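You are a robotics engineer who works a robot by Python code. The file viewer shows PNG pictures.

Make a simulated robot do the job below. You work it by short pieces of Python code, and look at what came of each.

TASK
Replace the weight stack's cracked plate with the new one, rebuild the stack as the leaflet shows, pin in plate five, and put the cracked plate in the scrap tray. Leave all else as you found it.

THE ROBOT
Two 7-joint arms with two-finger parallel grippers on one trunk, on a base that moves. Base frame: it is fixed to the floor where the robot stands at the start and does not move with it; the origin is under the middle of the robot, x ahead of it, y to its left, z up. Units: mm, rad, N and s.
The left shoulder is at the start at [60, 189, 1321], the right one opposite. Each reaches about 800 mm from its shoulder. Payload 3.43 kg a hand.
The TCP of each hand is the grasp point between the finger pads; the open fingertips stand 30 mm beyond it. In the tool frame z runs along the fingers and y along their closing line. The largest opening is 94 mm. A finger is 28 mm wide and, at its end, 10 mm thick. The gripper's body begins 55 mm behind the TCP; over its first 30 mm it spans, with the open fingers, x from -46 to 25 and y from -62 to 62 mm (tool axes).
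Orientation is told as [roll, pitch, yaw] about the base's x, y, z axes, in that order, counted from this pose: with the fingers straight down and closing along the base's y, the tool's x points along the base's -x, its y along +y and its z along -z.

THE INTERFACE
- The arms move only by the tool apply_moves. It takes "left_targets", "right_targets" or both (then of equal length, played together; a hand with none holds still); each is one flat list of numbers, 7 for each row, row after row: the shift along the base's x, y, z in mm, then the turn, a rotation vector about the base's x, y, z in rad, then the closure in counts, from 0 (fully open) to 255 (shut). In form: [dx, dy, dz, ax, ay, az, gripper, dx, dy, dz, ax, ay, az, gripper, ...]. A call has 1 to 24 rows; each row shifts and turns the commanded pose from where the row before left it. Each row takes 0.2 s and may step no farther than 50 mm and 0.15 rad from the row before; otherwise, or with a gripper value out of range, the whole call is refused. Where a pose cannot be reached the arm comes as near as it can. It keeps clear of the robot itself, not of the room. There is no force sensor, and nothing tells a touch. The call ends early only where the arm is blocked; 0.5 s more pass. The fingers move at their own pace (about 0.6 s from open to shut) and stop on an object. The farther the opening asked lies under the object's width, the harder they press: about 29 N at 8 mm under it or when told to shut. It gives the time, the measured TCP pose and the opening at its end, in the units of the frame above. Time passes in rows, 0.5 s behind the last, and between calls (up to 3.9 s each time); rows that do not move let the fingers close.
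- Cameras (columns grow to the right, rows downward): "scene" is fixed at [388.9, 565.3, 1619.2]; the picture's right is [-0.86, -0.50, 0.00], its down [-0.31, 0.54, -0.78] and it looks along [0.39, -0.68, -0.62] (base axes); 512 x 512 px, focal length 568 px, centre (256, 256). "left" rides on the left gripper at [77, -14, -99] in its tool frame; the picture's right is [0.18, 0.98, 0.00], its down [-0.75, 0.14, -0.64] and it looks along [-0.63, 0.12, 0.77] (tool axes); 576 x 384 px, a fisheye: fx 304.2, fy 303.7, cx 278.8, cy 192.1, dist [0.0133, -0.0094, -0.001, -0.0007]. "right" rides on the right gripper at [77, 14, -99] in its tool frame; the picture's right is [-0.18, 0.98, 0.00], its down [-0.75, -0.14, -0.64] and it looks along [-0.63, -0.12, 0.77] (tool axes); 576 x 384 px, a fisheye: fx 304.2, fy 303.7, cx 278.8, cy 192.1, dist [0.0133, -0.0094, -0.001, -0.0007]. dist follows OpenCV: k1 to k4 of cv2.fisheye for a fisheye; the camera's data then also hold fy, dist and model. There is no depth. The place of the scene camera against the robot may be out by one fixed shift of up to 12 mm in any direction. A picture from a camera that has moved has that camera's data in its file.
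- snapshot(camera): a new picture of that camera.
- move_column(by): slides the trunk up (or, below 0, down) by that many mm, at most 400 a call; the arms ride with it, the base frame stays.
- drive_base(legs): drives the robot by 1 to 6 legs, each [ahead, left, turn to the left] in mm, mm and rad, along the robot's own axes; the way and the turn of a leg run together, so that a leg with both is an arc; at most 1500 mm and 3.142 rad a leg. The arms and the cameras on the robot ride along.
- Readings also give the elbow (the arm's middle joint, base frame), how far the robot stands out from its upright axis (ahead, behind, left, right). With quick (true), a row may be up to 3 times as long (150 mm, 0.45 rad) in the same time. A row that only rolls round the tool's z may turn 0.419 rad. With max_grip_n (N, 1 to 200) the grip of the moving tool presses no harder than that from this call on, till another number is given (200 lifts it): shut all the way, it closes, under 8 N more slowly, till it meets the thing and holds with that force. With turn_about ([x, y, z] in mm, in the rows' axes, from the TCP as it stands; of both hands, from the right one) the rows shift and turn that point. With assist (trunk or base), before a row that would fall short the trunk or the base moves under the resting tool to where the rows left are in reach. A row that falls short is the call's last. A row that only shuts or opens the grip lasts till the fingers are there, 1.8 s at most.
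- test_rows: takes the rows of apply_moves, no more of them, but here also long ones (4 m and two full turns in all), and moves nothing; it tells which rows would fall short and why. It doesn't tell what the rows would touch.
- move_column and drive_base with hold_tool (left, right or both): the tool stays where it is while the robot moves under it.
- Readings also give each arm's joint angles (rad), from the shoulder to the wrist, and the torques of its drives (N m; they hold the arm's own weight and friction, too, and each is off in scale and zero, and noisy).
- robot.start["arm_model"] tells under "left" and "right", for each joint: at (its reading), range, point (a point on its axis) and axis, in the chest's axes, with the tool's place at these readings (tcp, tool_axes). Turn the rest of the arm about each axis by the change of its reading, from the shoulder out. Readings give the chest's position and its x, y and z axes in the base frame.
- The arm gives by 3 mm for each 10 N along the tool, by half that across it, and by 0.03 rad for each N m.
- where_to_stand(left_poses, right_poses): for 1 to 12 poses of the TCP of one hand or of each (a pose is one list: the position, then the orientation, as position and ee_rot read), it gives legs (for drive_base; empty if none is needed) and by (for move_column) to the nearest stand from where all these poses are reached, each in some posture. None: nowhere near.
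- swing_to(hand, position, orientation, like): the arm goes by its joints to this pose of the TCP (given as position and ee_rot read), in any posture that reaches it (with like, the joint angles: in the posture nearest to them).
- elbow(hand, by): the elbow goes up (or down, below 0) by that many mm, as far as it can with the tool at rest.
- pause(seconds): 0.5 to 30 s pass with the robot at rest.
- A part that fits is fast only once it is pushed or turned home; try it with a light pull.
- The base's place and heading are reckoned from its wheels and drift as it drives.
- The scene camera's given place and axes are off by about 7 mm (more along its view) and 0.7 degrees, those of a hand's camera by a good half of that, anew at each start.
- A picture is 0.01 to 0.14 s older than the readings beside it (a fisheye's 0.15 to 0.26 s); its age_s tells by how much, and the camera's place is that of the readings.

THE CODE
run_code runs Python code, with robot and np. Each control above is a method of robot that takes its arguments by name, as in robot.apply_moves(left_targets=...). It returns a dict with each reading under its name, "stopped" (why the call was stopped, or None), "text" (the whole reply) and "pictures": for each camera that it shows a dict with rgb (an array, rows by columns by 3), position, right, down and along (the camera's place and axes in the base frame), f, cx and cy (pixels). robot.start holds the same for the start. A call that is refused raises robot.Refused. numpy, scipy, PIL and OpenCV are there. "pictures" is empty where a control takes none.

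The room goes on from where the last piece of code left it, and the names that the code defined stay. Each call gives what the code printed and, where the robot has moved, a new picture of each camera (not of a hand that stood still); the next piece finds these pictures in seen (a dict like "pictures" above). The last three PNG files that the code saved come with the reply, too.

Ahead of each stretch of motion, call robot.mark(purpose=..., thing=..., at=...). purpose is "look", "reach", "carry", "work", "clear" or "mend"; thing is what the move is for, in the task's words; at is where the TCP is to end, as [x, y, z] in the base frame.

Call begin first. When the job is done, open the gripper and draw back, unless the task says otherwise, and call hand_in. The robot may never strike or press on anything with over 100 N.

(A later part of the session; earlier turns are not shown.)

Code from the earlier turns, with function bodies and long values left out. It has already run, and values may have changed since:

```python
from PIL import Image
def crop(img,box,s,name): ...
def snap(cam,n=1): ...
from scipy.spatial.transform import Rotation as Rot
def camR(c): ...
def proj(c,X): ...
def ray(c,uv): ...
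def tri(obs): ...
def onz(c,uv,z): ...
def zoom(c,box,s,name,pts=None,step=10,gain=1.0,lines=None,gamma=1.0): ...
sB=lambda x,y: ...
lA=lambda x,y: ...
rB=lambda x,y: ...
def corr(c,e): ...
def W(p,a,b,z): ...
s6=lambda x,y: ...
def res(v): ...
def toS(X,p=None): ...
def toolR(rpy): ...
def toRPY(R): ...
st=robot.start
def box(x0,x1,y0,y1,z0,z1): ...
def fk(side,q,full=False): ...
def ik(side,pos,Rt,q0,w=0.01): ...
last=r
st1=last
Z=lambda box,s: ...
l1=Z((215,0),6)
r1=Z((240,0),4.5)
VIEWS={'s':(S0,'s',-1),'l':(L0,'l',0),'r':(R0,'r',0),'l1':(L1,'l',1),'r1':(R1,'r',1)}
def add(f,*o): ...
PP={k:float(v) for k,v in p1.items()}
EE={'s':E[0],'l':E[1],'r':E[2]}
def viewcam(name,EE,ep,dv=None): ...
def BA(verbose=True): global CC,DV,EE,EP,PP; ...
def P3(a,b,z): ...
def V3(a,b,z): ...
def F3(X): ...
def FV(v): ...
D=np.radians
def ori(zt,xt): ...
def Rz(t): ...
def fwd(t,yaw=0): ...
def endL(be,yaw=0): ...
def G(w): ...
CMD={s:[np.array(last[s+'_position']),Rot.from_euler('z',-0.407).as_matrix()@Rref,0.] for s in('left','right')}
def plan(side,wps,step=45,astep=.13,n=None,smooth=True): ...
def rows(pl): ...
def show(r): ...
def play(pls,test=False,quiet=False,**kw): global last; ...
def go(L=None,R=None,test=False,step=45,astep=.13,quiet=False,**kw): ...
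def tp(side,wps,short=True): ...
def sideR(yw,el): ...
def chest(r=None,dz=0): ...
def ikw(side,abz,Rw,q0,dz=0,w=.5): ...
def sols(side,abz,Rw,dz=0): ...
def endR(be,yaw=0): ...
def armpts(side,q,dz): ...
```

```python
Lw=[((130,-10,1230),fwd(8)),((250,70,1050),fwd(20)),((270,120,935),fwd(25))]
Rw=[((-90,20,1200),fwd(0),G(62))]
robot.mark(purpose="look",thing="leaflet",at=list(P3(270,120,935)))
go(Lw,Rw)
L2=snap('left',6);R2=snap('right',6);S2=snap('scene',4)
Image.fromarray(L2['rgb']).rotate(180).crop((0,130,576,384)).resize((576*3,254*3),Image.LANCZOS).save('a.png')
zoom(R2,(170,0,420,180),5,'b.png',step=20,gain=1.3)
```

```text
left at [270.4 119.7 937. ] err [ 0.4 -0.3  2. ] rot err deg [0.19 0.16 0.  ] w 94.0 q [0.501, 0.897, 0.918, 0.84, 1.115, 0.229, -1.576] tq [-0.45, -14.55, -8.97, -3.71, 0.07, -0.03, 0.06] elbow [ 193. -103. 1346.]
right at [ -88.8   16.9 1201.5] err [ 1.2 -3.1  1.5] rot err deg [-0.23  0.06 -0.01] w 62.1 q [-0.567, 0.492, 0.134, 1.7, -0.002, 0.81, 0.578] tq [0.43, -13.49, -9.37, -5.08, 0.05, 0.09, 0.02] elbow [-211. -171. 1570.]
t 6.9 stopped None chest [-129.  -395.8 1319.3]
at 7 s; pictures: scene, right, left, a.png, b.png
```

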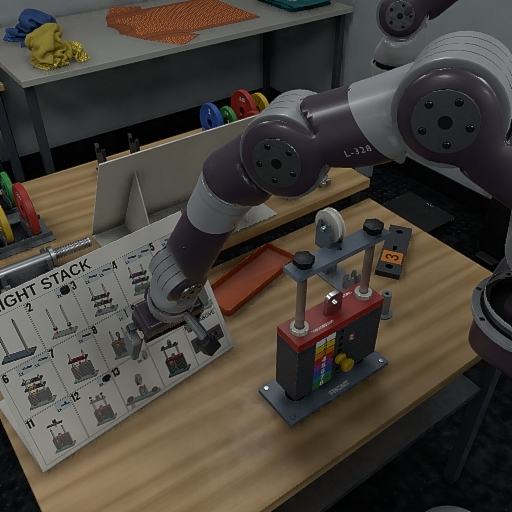

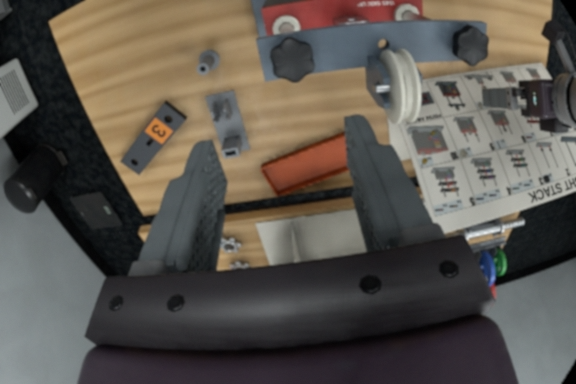

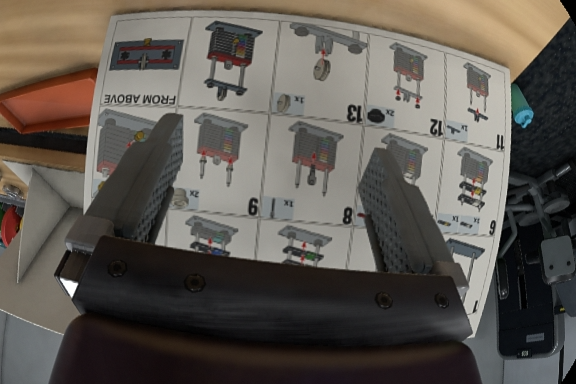

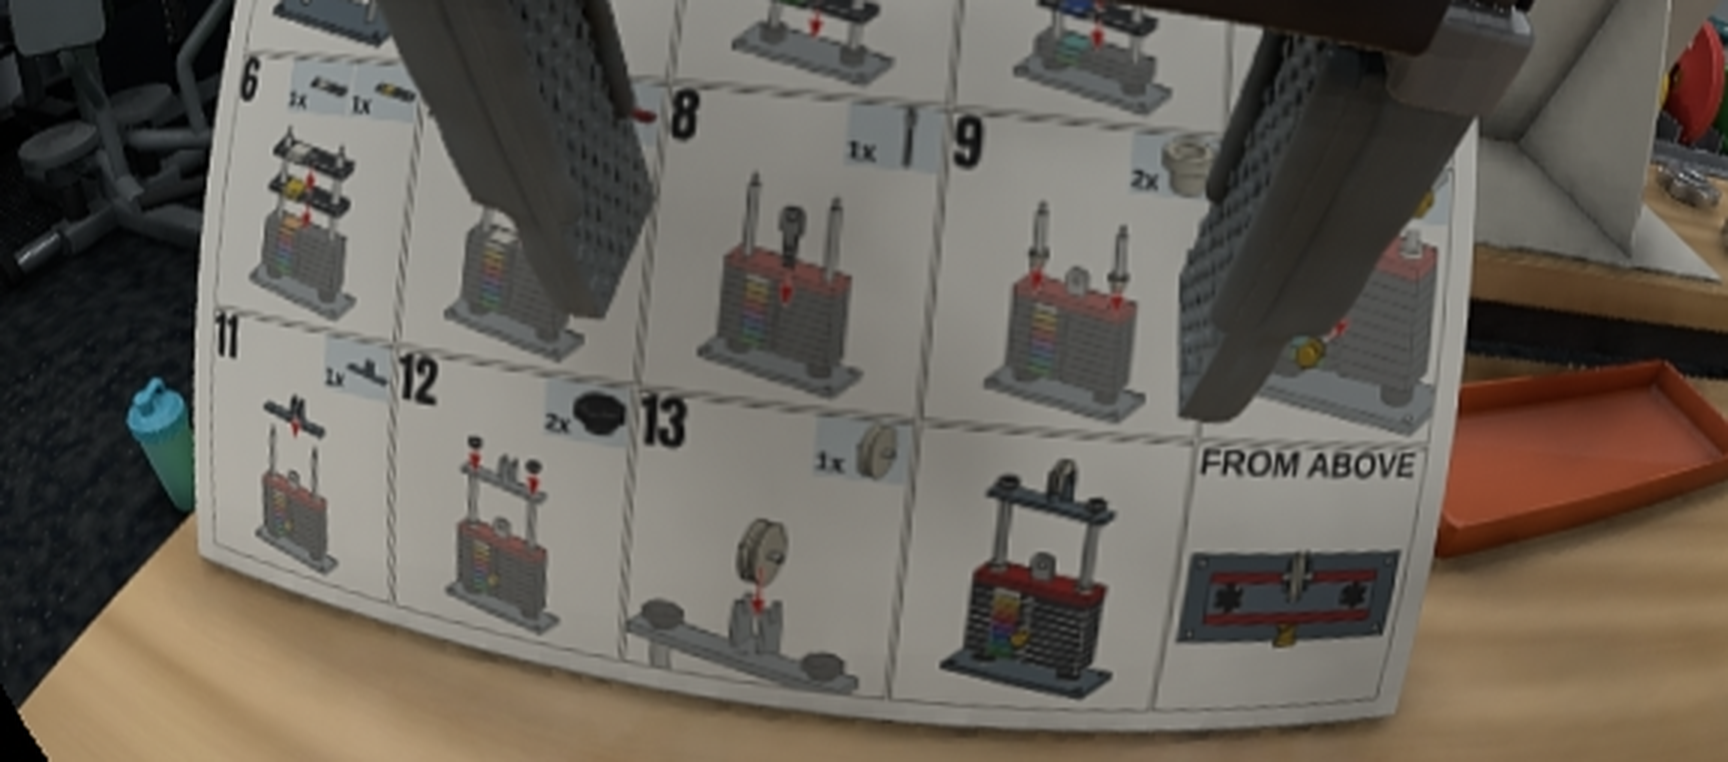

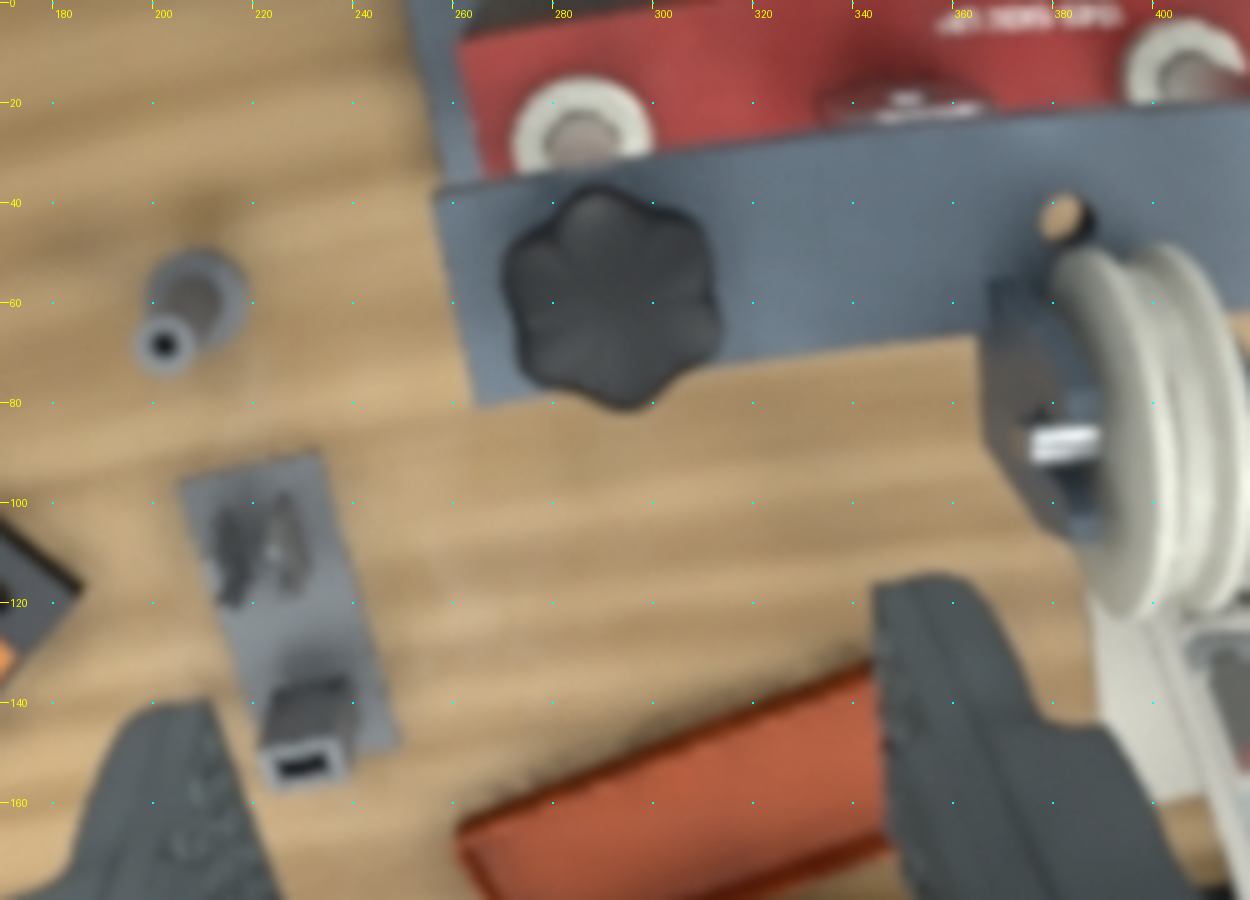

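```python
Image.fromarray(L2['rgb']).crop((360,30,510,140)).rotate(180).resize((1500,1100),Image.BICUBIC).save('a.png')
Image.fromarray(L2['rgb']).crop((100,10,350,230)).rotate(180).resize((1250,1100),Image.BICUBIC).save('b.png')
r2=Z((170,0),5)
VIEWS['r2']=(R2,'r',1)
add(lambda p:W(p,-p['CL'],-p['CW'],p['zc']),('r2',r2(434,198)))
add(lambda p:W(p,-p['CL'],p['CW'],p['zc']),('r2',r2(475,408)))
add(lambda p:W(p,-p['L'],-p['Wd'],p['zt']),('r2',r2(460,42)))
add(lambda p:W(p,-p['rs'],0,p['zk']),('r2',r2(612,301)))
add(lambda p:W(p,-p['rs'],0,p['zcol']),('r2',r2(582,144)))
add(lambda p:W(p,p['rs'],0,p['zcol']),('r2',r2(1188,77)))
add(lambda p:W(p,p['pha'],p['phb'],p['phz']),('r2',r2(165,345)))
PP.update(sha=-228,shb=240,shz=790)
add(lambda p:W(p,p['sha'],p['shb'],p['shz']),('r2',r2(303,766)),('r1',r1(594,657)),('l',lA(252,425)),('r',rB(503,527)))
BA()
for dz in(-100,-160):
  for t in (20,28):
    q=np.array(last['left_joint angles'])
    for nm,abz in[('stem',(0,-6,955)),('up',(0,-6,1115)),('over',(-228,234,1000)),('holder',(-228,234,915))]:
        print(dz,t,nm,sols('left',abz,fwd(t),dz))
```

```text
s 21 rms 0.27 worst 0.7 [100.  28. 777.]
l 18 rms 0.58 worst 1.3 [100. -28. 919.]
r 14 rms 0.53 worst 1.1 [-100.   28.  919.]
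l1 11 rms 0.27 worst 0.7 [-100.  -28.  919.]
r1 17 rms 0.42 worst 1.1 [-125.   50.  748.]
r2 8 rms 0.47 worst 0.9 [-100.   18. 1060.]
{'x': (653.8, 1.8), 'y': (-135.7, 1.7), 'yaw': (-0.4189, 0.0029), 'L': (99.8, 0.2), 'Wd': (28.5, 0.3), 'zt': (918.7, 2.1), 'BL': (124.6, 0.5), 'BW': (49.7, 0.4), 'zb': (747.6, 2.6), 'boL': (113.1, 0.5), 'boW': (40.0, 0.4), 'zbo': (752.7, 2.5), 'rs': (75.2, 0.2), 'zk': (1076.1, 1.9), 'CL': (100.1, 0.3), 'CW': (17.9, 0.2), 'zc': (1059.5, 1.9), 'zcol': (928.5, 2.2), 'zbot': (776.9, 2.5), 'pha': (-226.3, 0.8), 'phb': (59.8, 0.9), 'phz': (798.2, 2.7), 'n1a': (-344.1, 1.3), 'n1b': (156.0, 1.5), 'n2a': (-470.3, 1.8), 'n2b': (238.0, 1.9), 'nz': (752.8, 3.2), 'sha': (-227.1, 1.1), 'shb': (240.6, 1.9), 'shz': (791.3, 3.3)}
s [-14.23  -9.21  13.55  -0.07  -0.23  -0.3 ]
l [ 0.6  -1.87 -1.51 -0.21 -0.07  0.26]
r [-0.67  0.78  0.75  0.03 -0.06 -0.39]
ep [ 4.49  0.98 -0.49]
-100 20 stem [array([-0.24, -0.16,  1.46,  1.46, -1.09,  0.09,  1.3 ]), array([-0.24, -0.02,  1.27,  1.6 , -2.09,  0.09,  2.3 ]), array([-0.24,  0.64,  0.26,  2.26,  0.22, -0.37,  0.01]), array([-0.24,  0.  ,  1.23,  1.63,  0.93, -0.1 , -0.71]), array([-0.24, -0.14,  1.43,  1.48,  1.92, -0.08, -1.7 ])]
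-100 20 up [array([-0.24,  0.13,  0.16,  2.3 , -0.36,  0.23,  0.57]), array([-0.24,  0.21,  0.01,  2.38,  2.76, -0.21, -2.55])]
-100 20 over [array([-0.53,  1.36, -0.09,  0.69, -0.23,  0.88,  0.64])]
-100 20 holder [array([-0.53,  1.63, -0.14,  0.51, -0.23,  0.85,  0.65])]
-100 28 stem [array([-0.26, -0.3 ,  1.63,  1.45, -2.3 ,  0.16,  2.53]), array([-0.26,  0.62,  0.36,  2.29,  0.21, -0.61,  0.05]), array([-0.26, -0.3 ,  1.63,  1.45,  0.84, -0.16, -0.61])]
-100 28 up [array([-0.26, -0.14,  0.55,  2.18, -1.01,  0.14,  1.23]), array([-0.26,  0.15,  0.07,  2.46, -1.71,  0.12,  1.93]), array([-0.26,  0.18,  0.03,  2.48,  1.4 , -0.12, -1.17]), array([-0.26, -0.1 ,  0.49,  2.22,  2.04, -0.13, -1.82])]
-100 28 over [array([-0.56,  1.22,  0.  ,  0.91, -0.43,  0.63,  0.85]), array([-0.56,  1.23, -0.03,  0.93,  2.71, -0.62, -2.29])]
-100 28 holder [array([-0.56,  1.44, -0.02,  0.78, -0.48,  0.56,  0.91]), array([-0.56,  1.47, -0.09,  0.83,  2.66, -0.55, -2.23])]
-160 20 stem [array([-0.24, -0.08,  1.01,  1.83, -1.03,  0.09,  1.25]), array([-0.24,  0.08,  0.77,  1.98, -2.  ,  0.09,  2.22]), array([-0.24,  0.11,  0.74,  2.  ,  1.03, -0.09, -0.81]), array([-0.24,  0.45,  0.19,  2.34,  0.42, -0.19, -0.2 ]), array([-0.24, -0.05,  0.97,  1.85,  1.96, -0.09, -1.75])]
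-160 20 up [array([-0.24, -0.02,  0.16,  2.21, -0.18,  0.47,  0.37])]
-160 20 over []
-160 20 holder [array([-0.53,  1.42, -0.09,  0.67, -0.23,  0.85,  0.65])]
-160 28 stem [array([-0.26, -0.3 ,  1.29,  1.74, -2.04,  0.13,  2.27]), array([-0.26,  0.46,  0.22,  2.42,  0.28, -0.44, -0.03]), array([-0.26, -0.3 ,  1.29,  1.74,  1.1 , -0.13, -0.87])]
-160 28 up [array([-0.26, -0.05,  0.12,  2.34, -0.44,  0.28,  0.65]), array([-0.26,  0.02, -0.  ,  2.41,  2.68, -0.27, -2.47])]
-160 28 over [array([-0.56,  1.12, -0.02,  0.93, -0.38,  0.72,  0.78]), array([-0.56,  1.12, -0.04,  0.94,  2.76, -0.72, -2.36])]
-160 28 holder [array([-0.56,  1.27,  0.  ,  0.89, -0.45,  0.6 ,  0.87]), array([-0.56,  1.29, -0.03,  0.91,  2.69, -0.6 , -2.27])]
at 7 s; pictures: a.png, b.png
```

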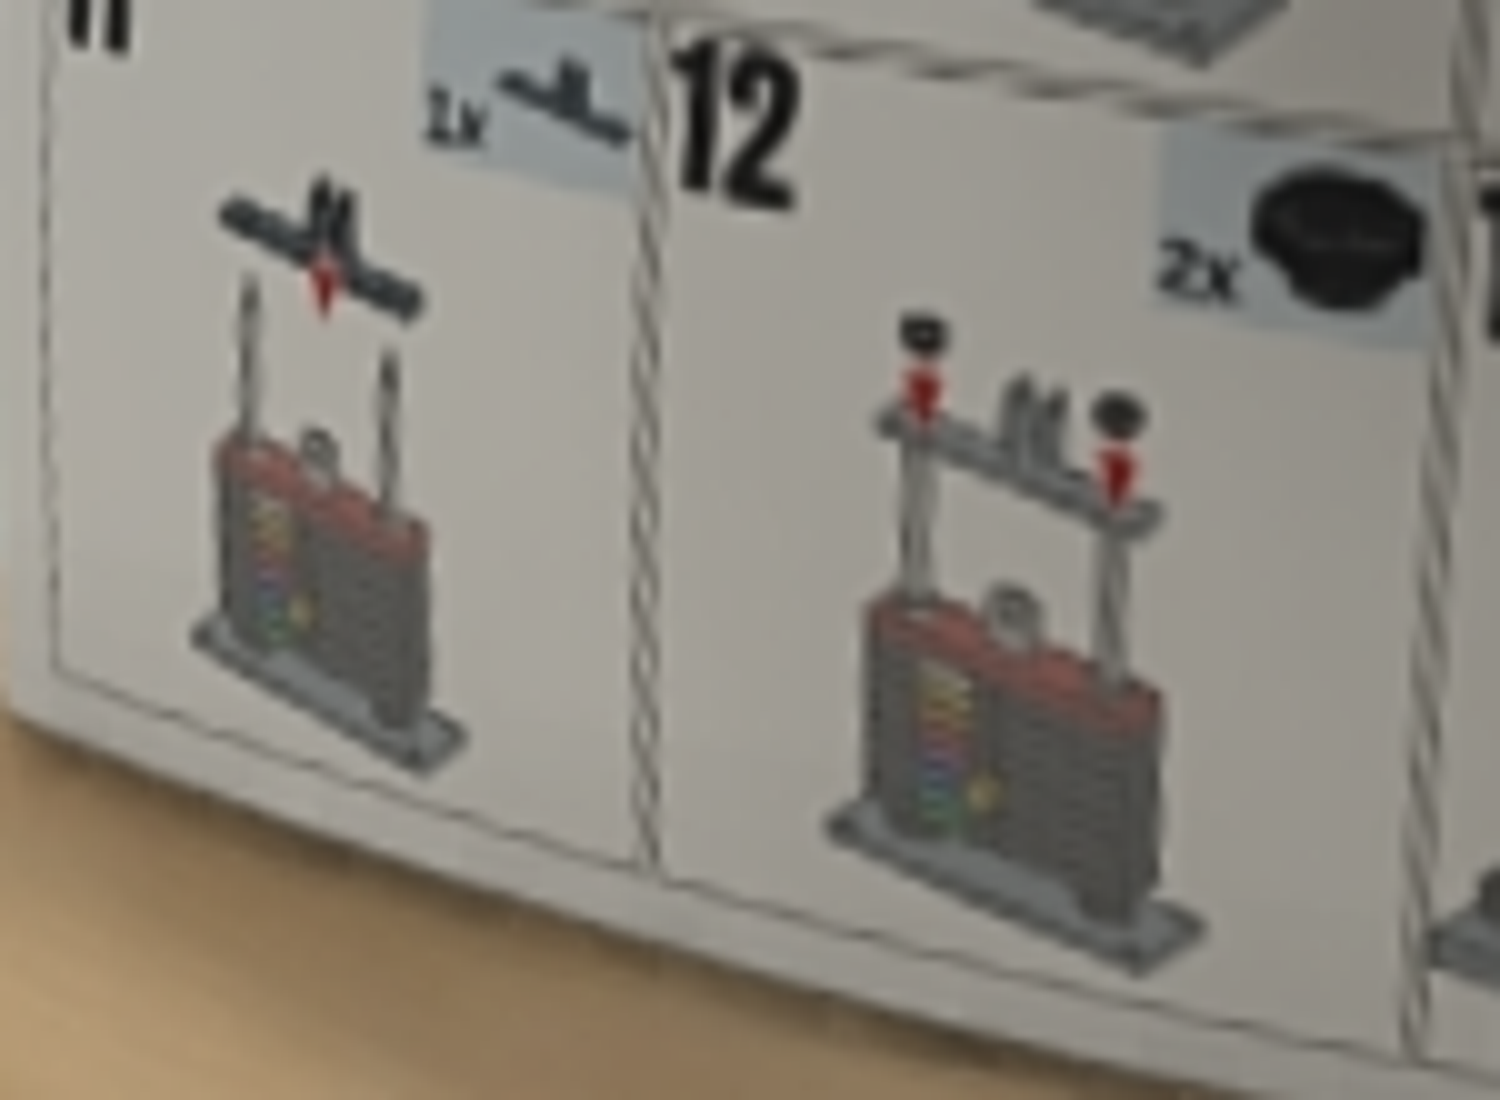

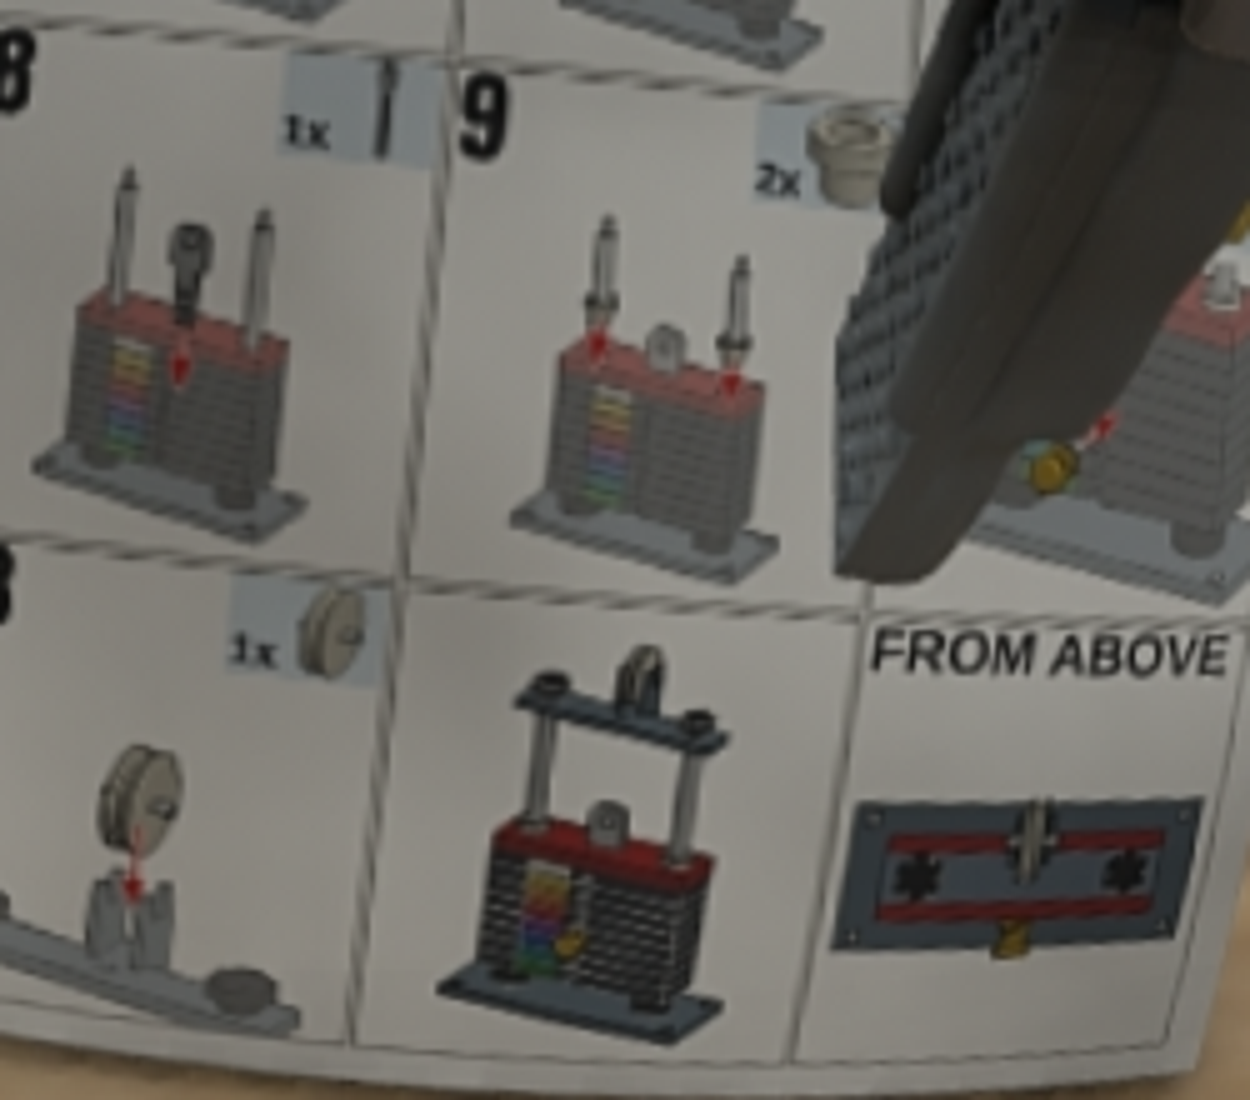

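```python
def fkw(side,r=None):
    r=r or last; c,Rc=chest(r); p,R=fk(side,r[side+'_joint angles']); return Rc@p+c,Rc@R
for rr in (st,st1,last):
    for s in('left','right'):
        p,R=fkw(s,rr); print(s,FV(np.array(rr[s+'_position'])-p),np.degrees(Rot.from_matrix(toolR(rr[s+'_ee_rot'])@R.T).as_rotvec()))
def sync(side,k=.7):
    CMD[side][0]=CMD[side][0]+k*(np.array(last[side+'_position'])-CMD[side][0])
sync('right');sync('left',.5)
kn=F3(W(PP,-75.2,0,PP['zk'])); print(kn)
robot.mark(purpose="reach",thing="right knob",at=list(P3(kn[0],kn[1],1093)))
go(R=[((kn[0],kn[1],1135),fwd(0),G(54)),((kn[0],kn[1],1116),None,None,20)])
R3=snap('right',6);S3=snap('scene',4)
zoom(R3,(180,20,420,220),5,'b.png',step=20,gain=1.5)
zoom(S3,(320,150,430,260),8,'a.png',step=20,gain=1.5)
```

```text
left [-0.62  2.26 -1.98] [ 0.01  0.09 -0.  ]
right [-0.83  2.41 -1.11] [0.06 0.15 0.12]
left [ 0.31  1.27 -2.95] [ 0.07 -0.09  0.02]
right [-0.42  2.17 -3.06] [0.11 0.15 0.08]
left [0.77 0.62 0.37] [ 0.12 -0.09 -0.01]
right [ 0.16  1.66 -0.91] [ 0.06  0.01 -0.05]
[ -75.61    1.32 1076.15]
left at [269.7 120.6 937.6] err [-0.5  0.8  1.6] rot err deg [ 0.36  0.05 -0.05] w 94.0 q [0.501, 0.897, 0.916, 0.841, 1.114, 0.229, -1.574] tq [-0.12, -14.48, -8.94, -3.96, 0.12, -0.01, 0.01] elbow [ 194. -104. 1352.]
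right at [ -78.1   -0.4 1116.6] err [-2.4 -1.7  0.6] rot err deg [-0.11 -0.   -0.01] w 54.1 q [-0.613, 0.611, 0.239, 1.709, -0.003, 0.579, 0.625] tq [0.21, -14.83, -8.97, -3.93, 0.12, 0.02, -0.01] elbow [-181. -148. 1529.]
t 7.9 stopped None chest [-129.1 -395.6 1319.3]
at 8 s; pictures: scene, right, b.png, a.png
```

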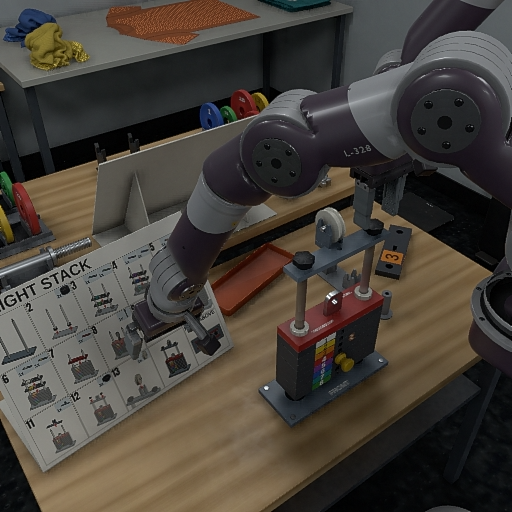

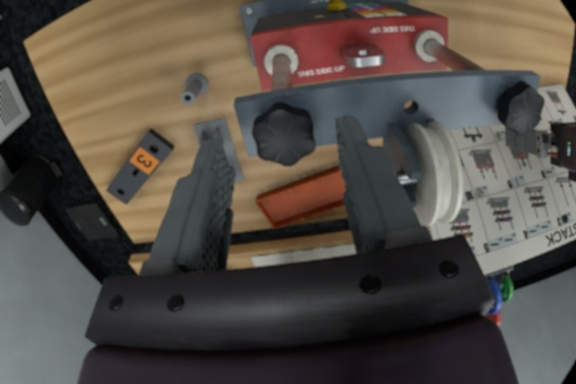

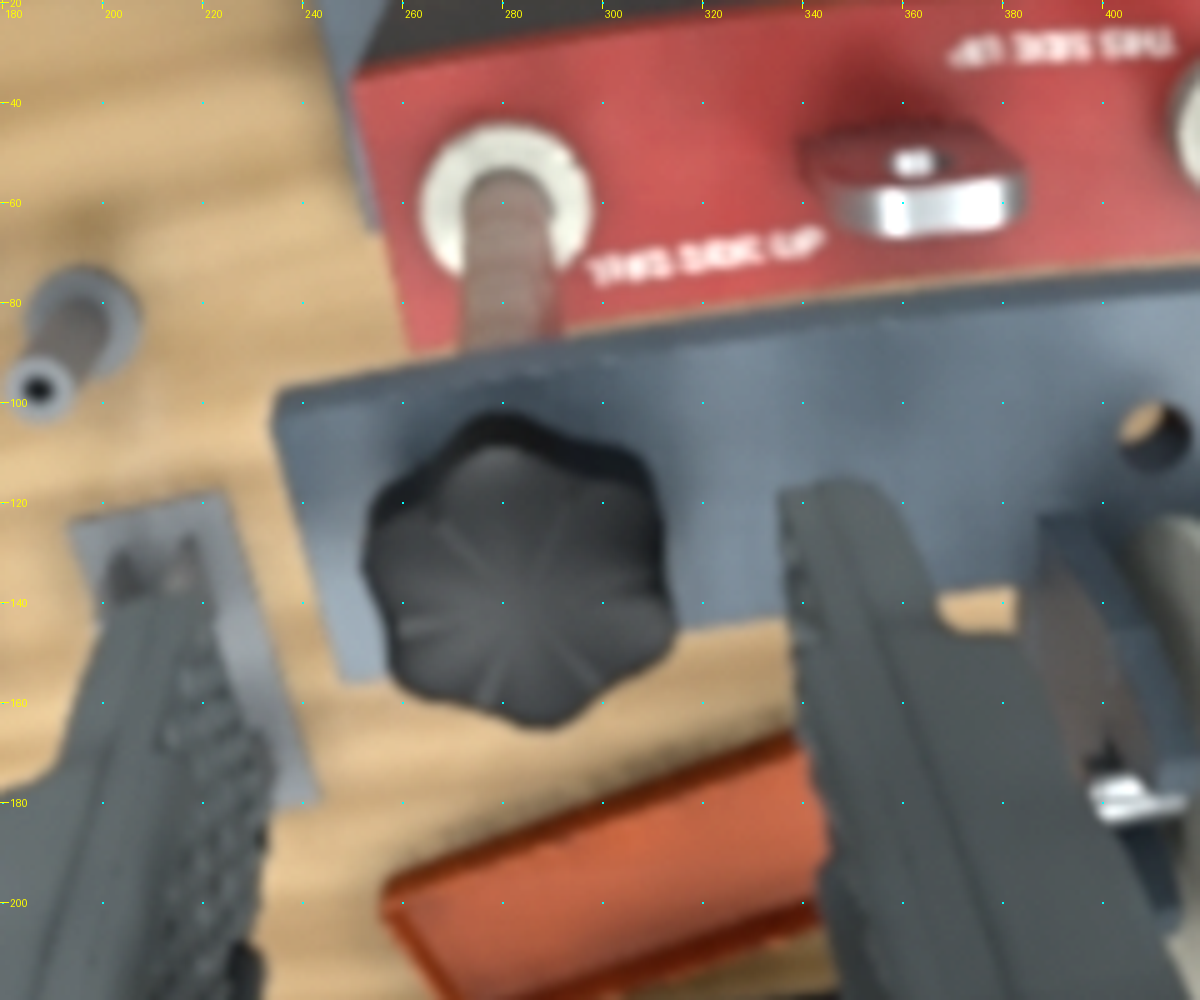

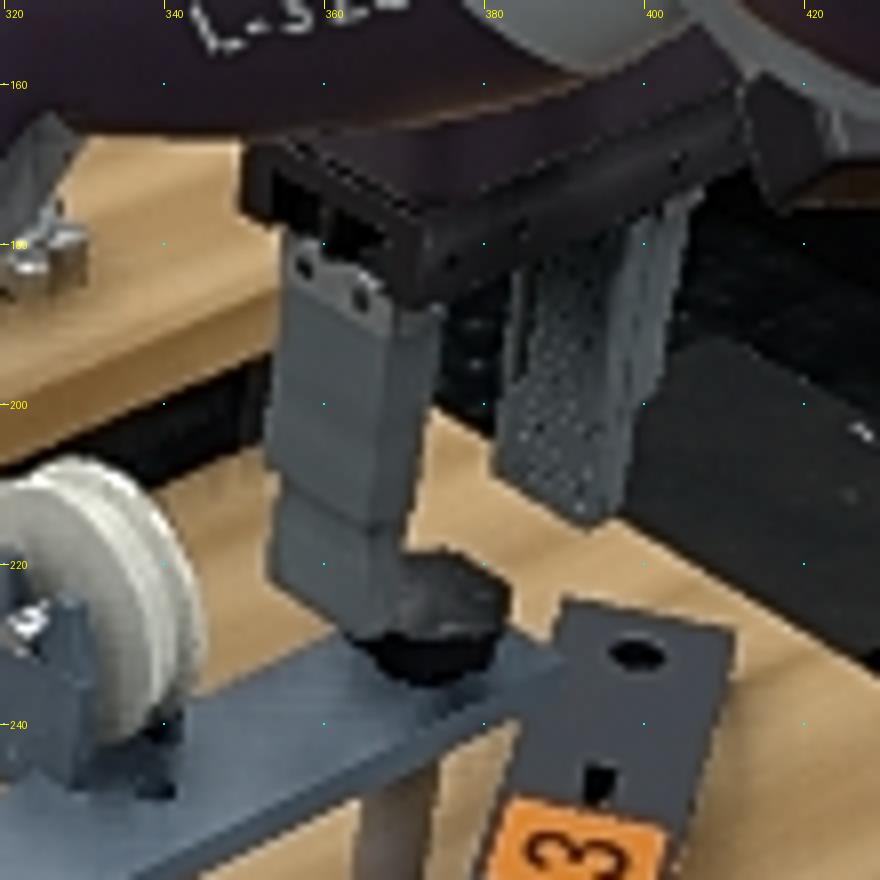

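```python
r3=Z((180,20),5)
VIEWS['r3']=(R3,'r',1)
add(lambda p:W(p,-p['CL'],-p['CW'],p['zc']),('r3',r3(271,420)))
add(lambda p:W(p,-p['CL'],p['CW'],p['zc']),('r3',r3(343,685)))
add(lambda p:W(p,-p['L'],-p['Wd'],p['zt']),('r3',r3(354,82)))
add(lambda p:W(p,-p['rs'],0,p['zk']),('r3',r3(524,592)))
add(lambda p:W(p,-p['rs'],0,p['zcol']),('r3',r3(506,208)))
add(lambda p:W(p,p['pha'],p['phb'],p['phz']),('r3',r3(39,390)))
add(lambda p:W(p,0,0,p['zc']),('r3',r3(1156,439)),('r2',r2(1068,220)),('l1',l1(684,384)),('r1',r1(1372,412)))
BA()
def tool(r,side): return np.array(r[side+'_position']),toolR(r[side+'_ee_rot'])
def intool(X,r=None,side='right'):
    T,R=tool(r or last,side); return R.T@(np.array(X)-T)
c=corr(R3,EE['r']); T,R=tool(last,'right')
print('knob by model',intool(W(PP,-PP['rs'],0,PP['zk'])),'by ray',intool(onz(c,r3(524,592),PP['zk'])))
for uv in [r3(208,592),r3(779,493)]:
    d=R.T@ray(c,uv); o=R.T@(c['position']-T); print([(o+d*(z-o[2])/d[2]).round(1) for z in(26,28,30)])
ls=[l@R.T+T for l in box(-14,14,27,37,0,30)+box(-14,14,-37,-27,0,30)]
zoom(corr(S3,EE['s']),(320,150,430,260),8,'a.png',step=20,gain=1.5,lines=ls)
zoom(c,(180,20,420,220),5,'b.png',step=20,gain=1.5,lines=ls)
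```

```text
s 21 rms 0.27 worst 0.8 [100.  28. 778.]
l 18 rms 0.58 worst 1.3 [100. -28. 920.]
r 14 rms 0.56 worst 1.1 [-100.   28.  920.]
l1 12 rms 0.29 worst 0.7 [-100.  -28.  920.]
r1 18 rms 0.43 worst 1.1 [-124.   50.  749.]
r2 9 rms 0.41 worst 1.0 [-100.  -18. 1061.]
r3 7 rms 0.3 worst 0.5 [-100.   18. 1061.]
{'x': (654.2, 1.8), 'y': (-136.1, 1.7), 'yaw': (-0.4211, 0.0027), 'L': (99.7, 0.2), 'Wd': (28.4, 0.3), 'zt': (919.8, 2.0), 'BL': (124.4, 0.5), 'BW': (49.6, 0.4), 'zb': (749.3, 2.4), 'boL': (112.9, 0.5), 'boW': (39.9, 0.4), 'zbo': (754.3, 2.4), 'rs': (75.1, 0.2), 'zk': (1077.0, 1.8), 'CL': (100.0, 0.3), 'CW': (17.9, 0.2), 'zc': (1060.6, 1.8), 'zcol': (929.5, 2.1), 'zbot': (778.5, 2.4), 'pha': (-225.9, 0.8), 'phb': (60.0, 0.8), 'phz': (799.7, 2.5), 'n1a': (-343.1, 1.2), 'n1b': (155.9, 1.4), 'n2a': (-468.9, 1.6), 'n2b': (237.7, 1.8), 'nz': (754.9, 2.9), 'sha': (-226.3, 1.0), 'shb': (240.6, 1.9), 'shz': (792.9, 3.1)}
s [-15.16 -10.    14.84  -0.1   -0.3   -0.37]
l [ 0.47 -1.17 -1.7  -0.2  -0.01  0.2 ]
r [-0.73  0.07  0.83  0.12 -0.09 -0.43]
ep [ 4.96  0.64 -0.48]
knob by model [-1.96  2.22 39.61] by ray [-2.98  1.92 39.61]
[array([ 10.8, -26.5,  26. ]), array([  9.7, -27.2,  28. ]), array([  8.7, -27.8,  30. ])]
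[array([11.1, 28. , 26. ]), array([10. , 28.3, 28. ]), array([ 9. , 28.5, 30. ])]
at 8 s; pictures: a.png, b.png
```

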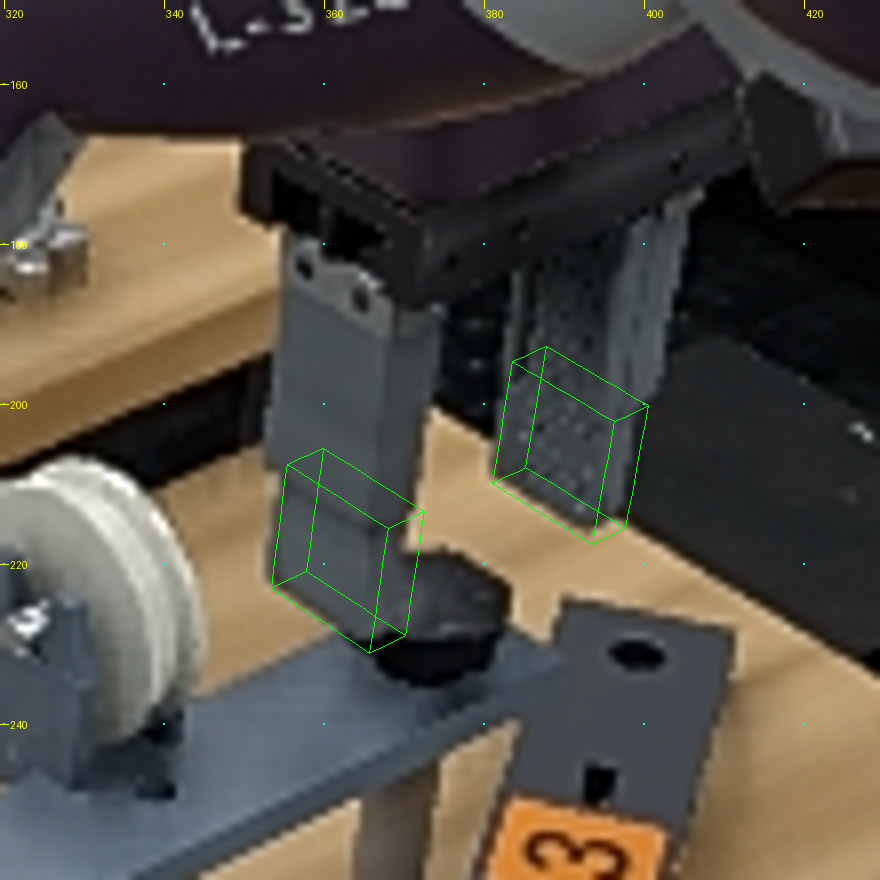

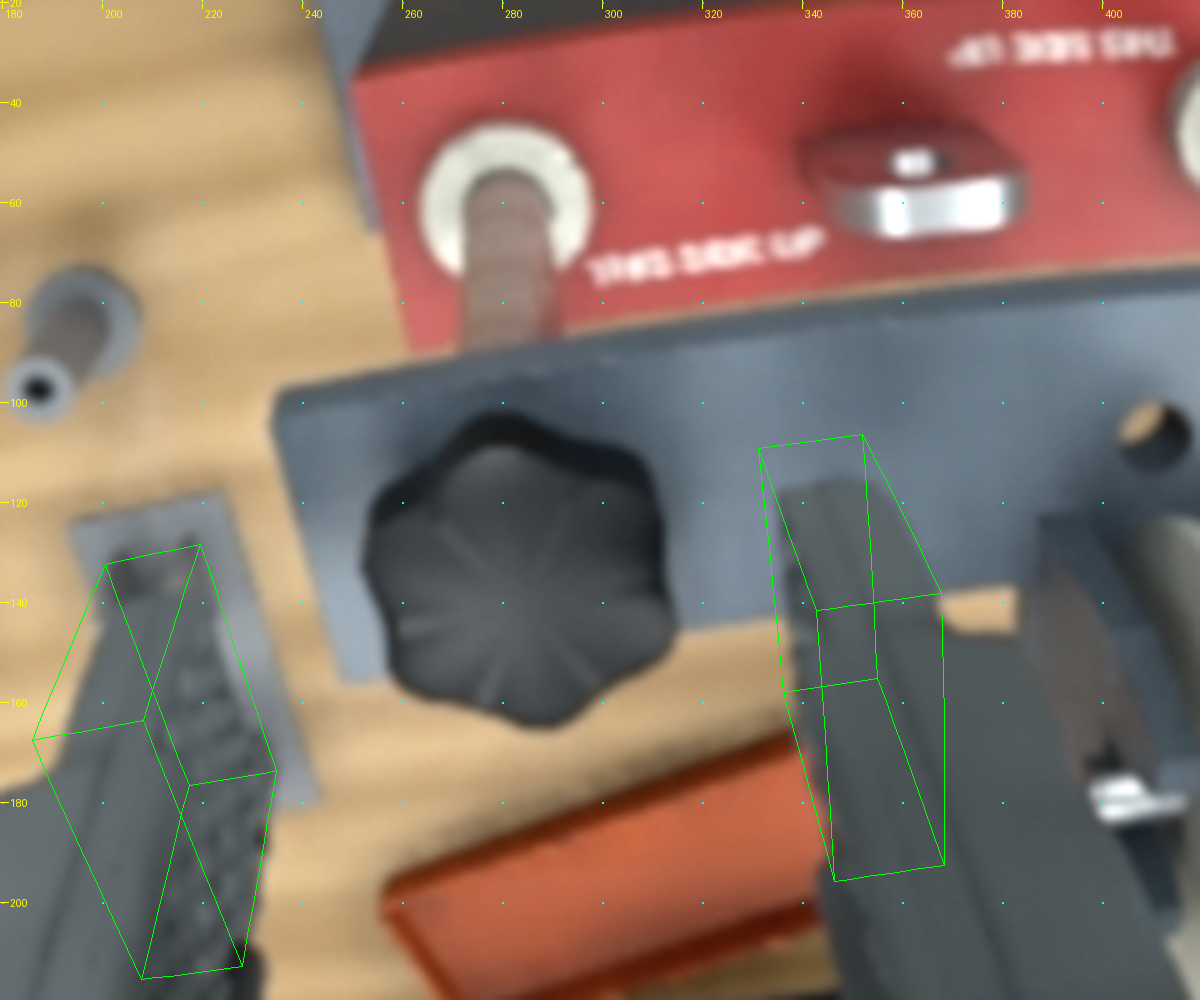

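```python
def cur(side): return F3(CMD[side][0])
def rel(side,da=0,db=0,dz=0): return tuple(cur(side)+[da,db,dz])
go(R=[(rel('right',1.2,1.5,-22),None,None,12),(None,None,255)],quiet=True)
KR=cur('right').copy(); print(KR,last['right_grip_width'])
Ra=snap('right',4); ra=last
robot.mark(purpose="work",thing="right knob",at=list(P3(*rel('right',0,0,5))))
go(R=[(rel('right',0,0,5),None,None,3)])
Rb=snap('right',4)
def pair(cs,box,s,name,gain=1.5):
    ims=[]
    for c in cs:
        zoom(c,box,s,'tmp_.jpg',step=20,gain=gain); ims.append(np.array(Image.open('tmp_.jpg')))
    Image.fromarray(np.hstack(ims)).save(name)
pair([Ra,Rb],(200,60,370,230),4.5,'a.png')
print(np.array(ra['right_joint torques']),np.array(last['right_joint torques']),F3(ra['right_position']))
```

```text
[ -74.41    2.82 1094.  ] 32.4
left at [270.9 120.5 934.6] err [ 0.7  0.7 -1.4] rot err deg [ 0.36  0.05 -0.05] w 94.0 q [0.501, 0.895, 0.918, 0.841, 1.114, 0.229, -1.576] tq [0.08, -15.28, -8.72, -3.93, 0.24, -0.02, -0.02] elbow [ 194. -104. 1352.]
right at [ -75.4    2.7 1094.3] err [-1.  -0.1 -4.7] rot err deg [-0.   -0.11  0.04] w 32.4 q [-0.614, 0.66, 0.257, 1.684, -0.005, 0.539, 0.628] tq [-0.53, -21.45, -13.72, -6.29, 0.29, 0.1, 0.06] elbow [-176. -136. 1512.]
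t 10.0 stopped None chest [-128.3 -394.7 1320.3]
[  0.73 -15.21  -9.09  -3.8    0.13   0.05  -0.08] [ -0.53 -21.45 -13.72  -6.29   0.29   0.1    0.06] [ -75.38    2.7  1094.3 ]
at 10 s; pictures: scene, right, a.png
```

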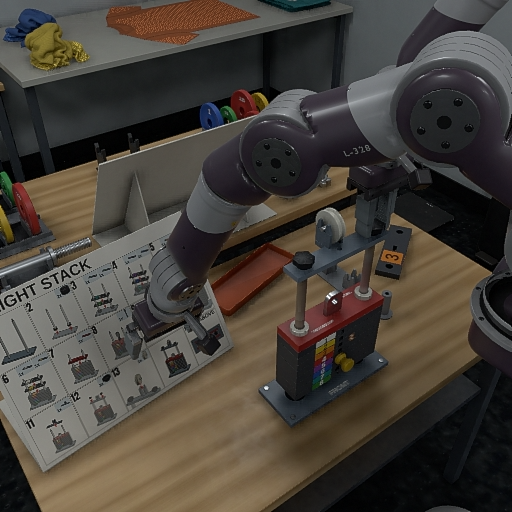

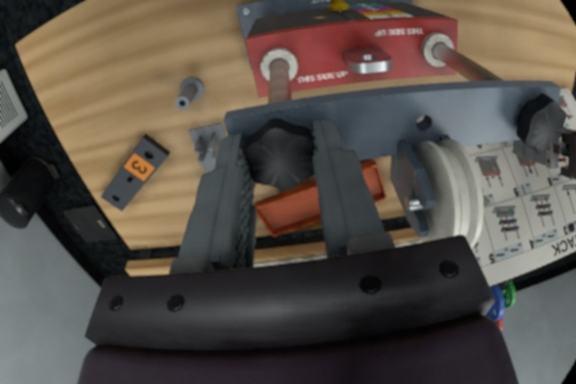

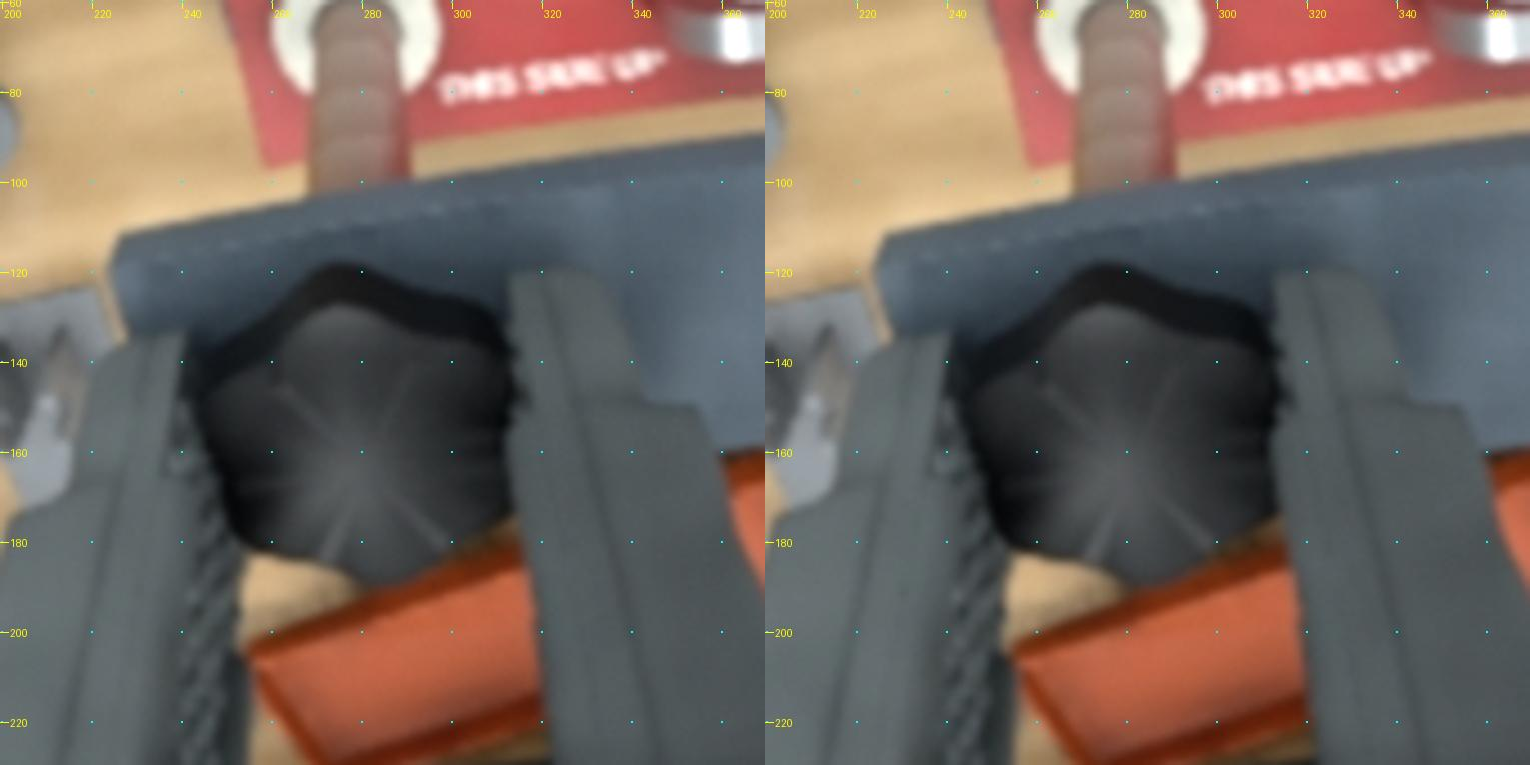

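```python
def force(side,r1,r0):
    # change of external force on the hand (a,b,z) from the change of joint torques
    c,Rc=chest(r1); p,R,P,A=fk(side,r1[side+'_joint angles'],True)
    J=np.array([np.cross(A[i],p-P[i]) for i in range(7)])/1000
    dt=np.array(r1[side+'_joint torques'])-np.array(r0[side+'_joint torques'])
    w=1/np.array([.35,.35,.25,.2,.08,.06,.05])
    F=np.linalg.lstsq(J*w[:,None],-dt*w,rcond=None)[0]
    return FV(Rc@F).round(1)
print('pull was',force('right',last,ra))
go(R=[(tuple(KR+[0,0,2]),fwd(0,10)),(tuple(KR+[0,0,2]),fwd(0,90))],astep=.14)
print(force('right',last,ra))
Rc_=snap('right',4);S4=snap('scene',4)
pair([Ra,Rc_],(200,60,370,230),4.5,'a.png')
zoom(S4,(320,150,430,260),8,'b.png',step=20,gain=1.5)
```

```text
pull was [ -1.7   1.5 -15.1]
left at [271.5 120.8 936.6] err [1.3 1.  0.6] rot err deg [ 0.36  0.05 -0.05] w 94.0 q [0.499, 0.899, 0.915, 0.843, 1.112, 0.227, -1.573] tq [-0.31, -14.79, -8.79, -3.84, 0.14, -0.03, 0.02] elbow [ 191. -105. 1350.]
right at [ -72.3    0.7 1093.7] err [ 2.1 -2.1 -2.3] rot err deg [-0.06  0.    0.17] w 32.4 q [-0.614, 0.651, 0.279, 1.672, 0.002, 0.538, -0.951] tq [3.88, -18.49, -11.86, -5.77, -1.01, -0.15, -0.05] elbow [-177. -137. 1512.]
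t 12.8 stopped None chest [-126.9 -397.  1320.1]
[ 7.  -6.4 -7.8]
at 13 s; pictures: scene, right, a.png, b.png
```

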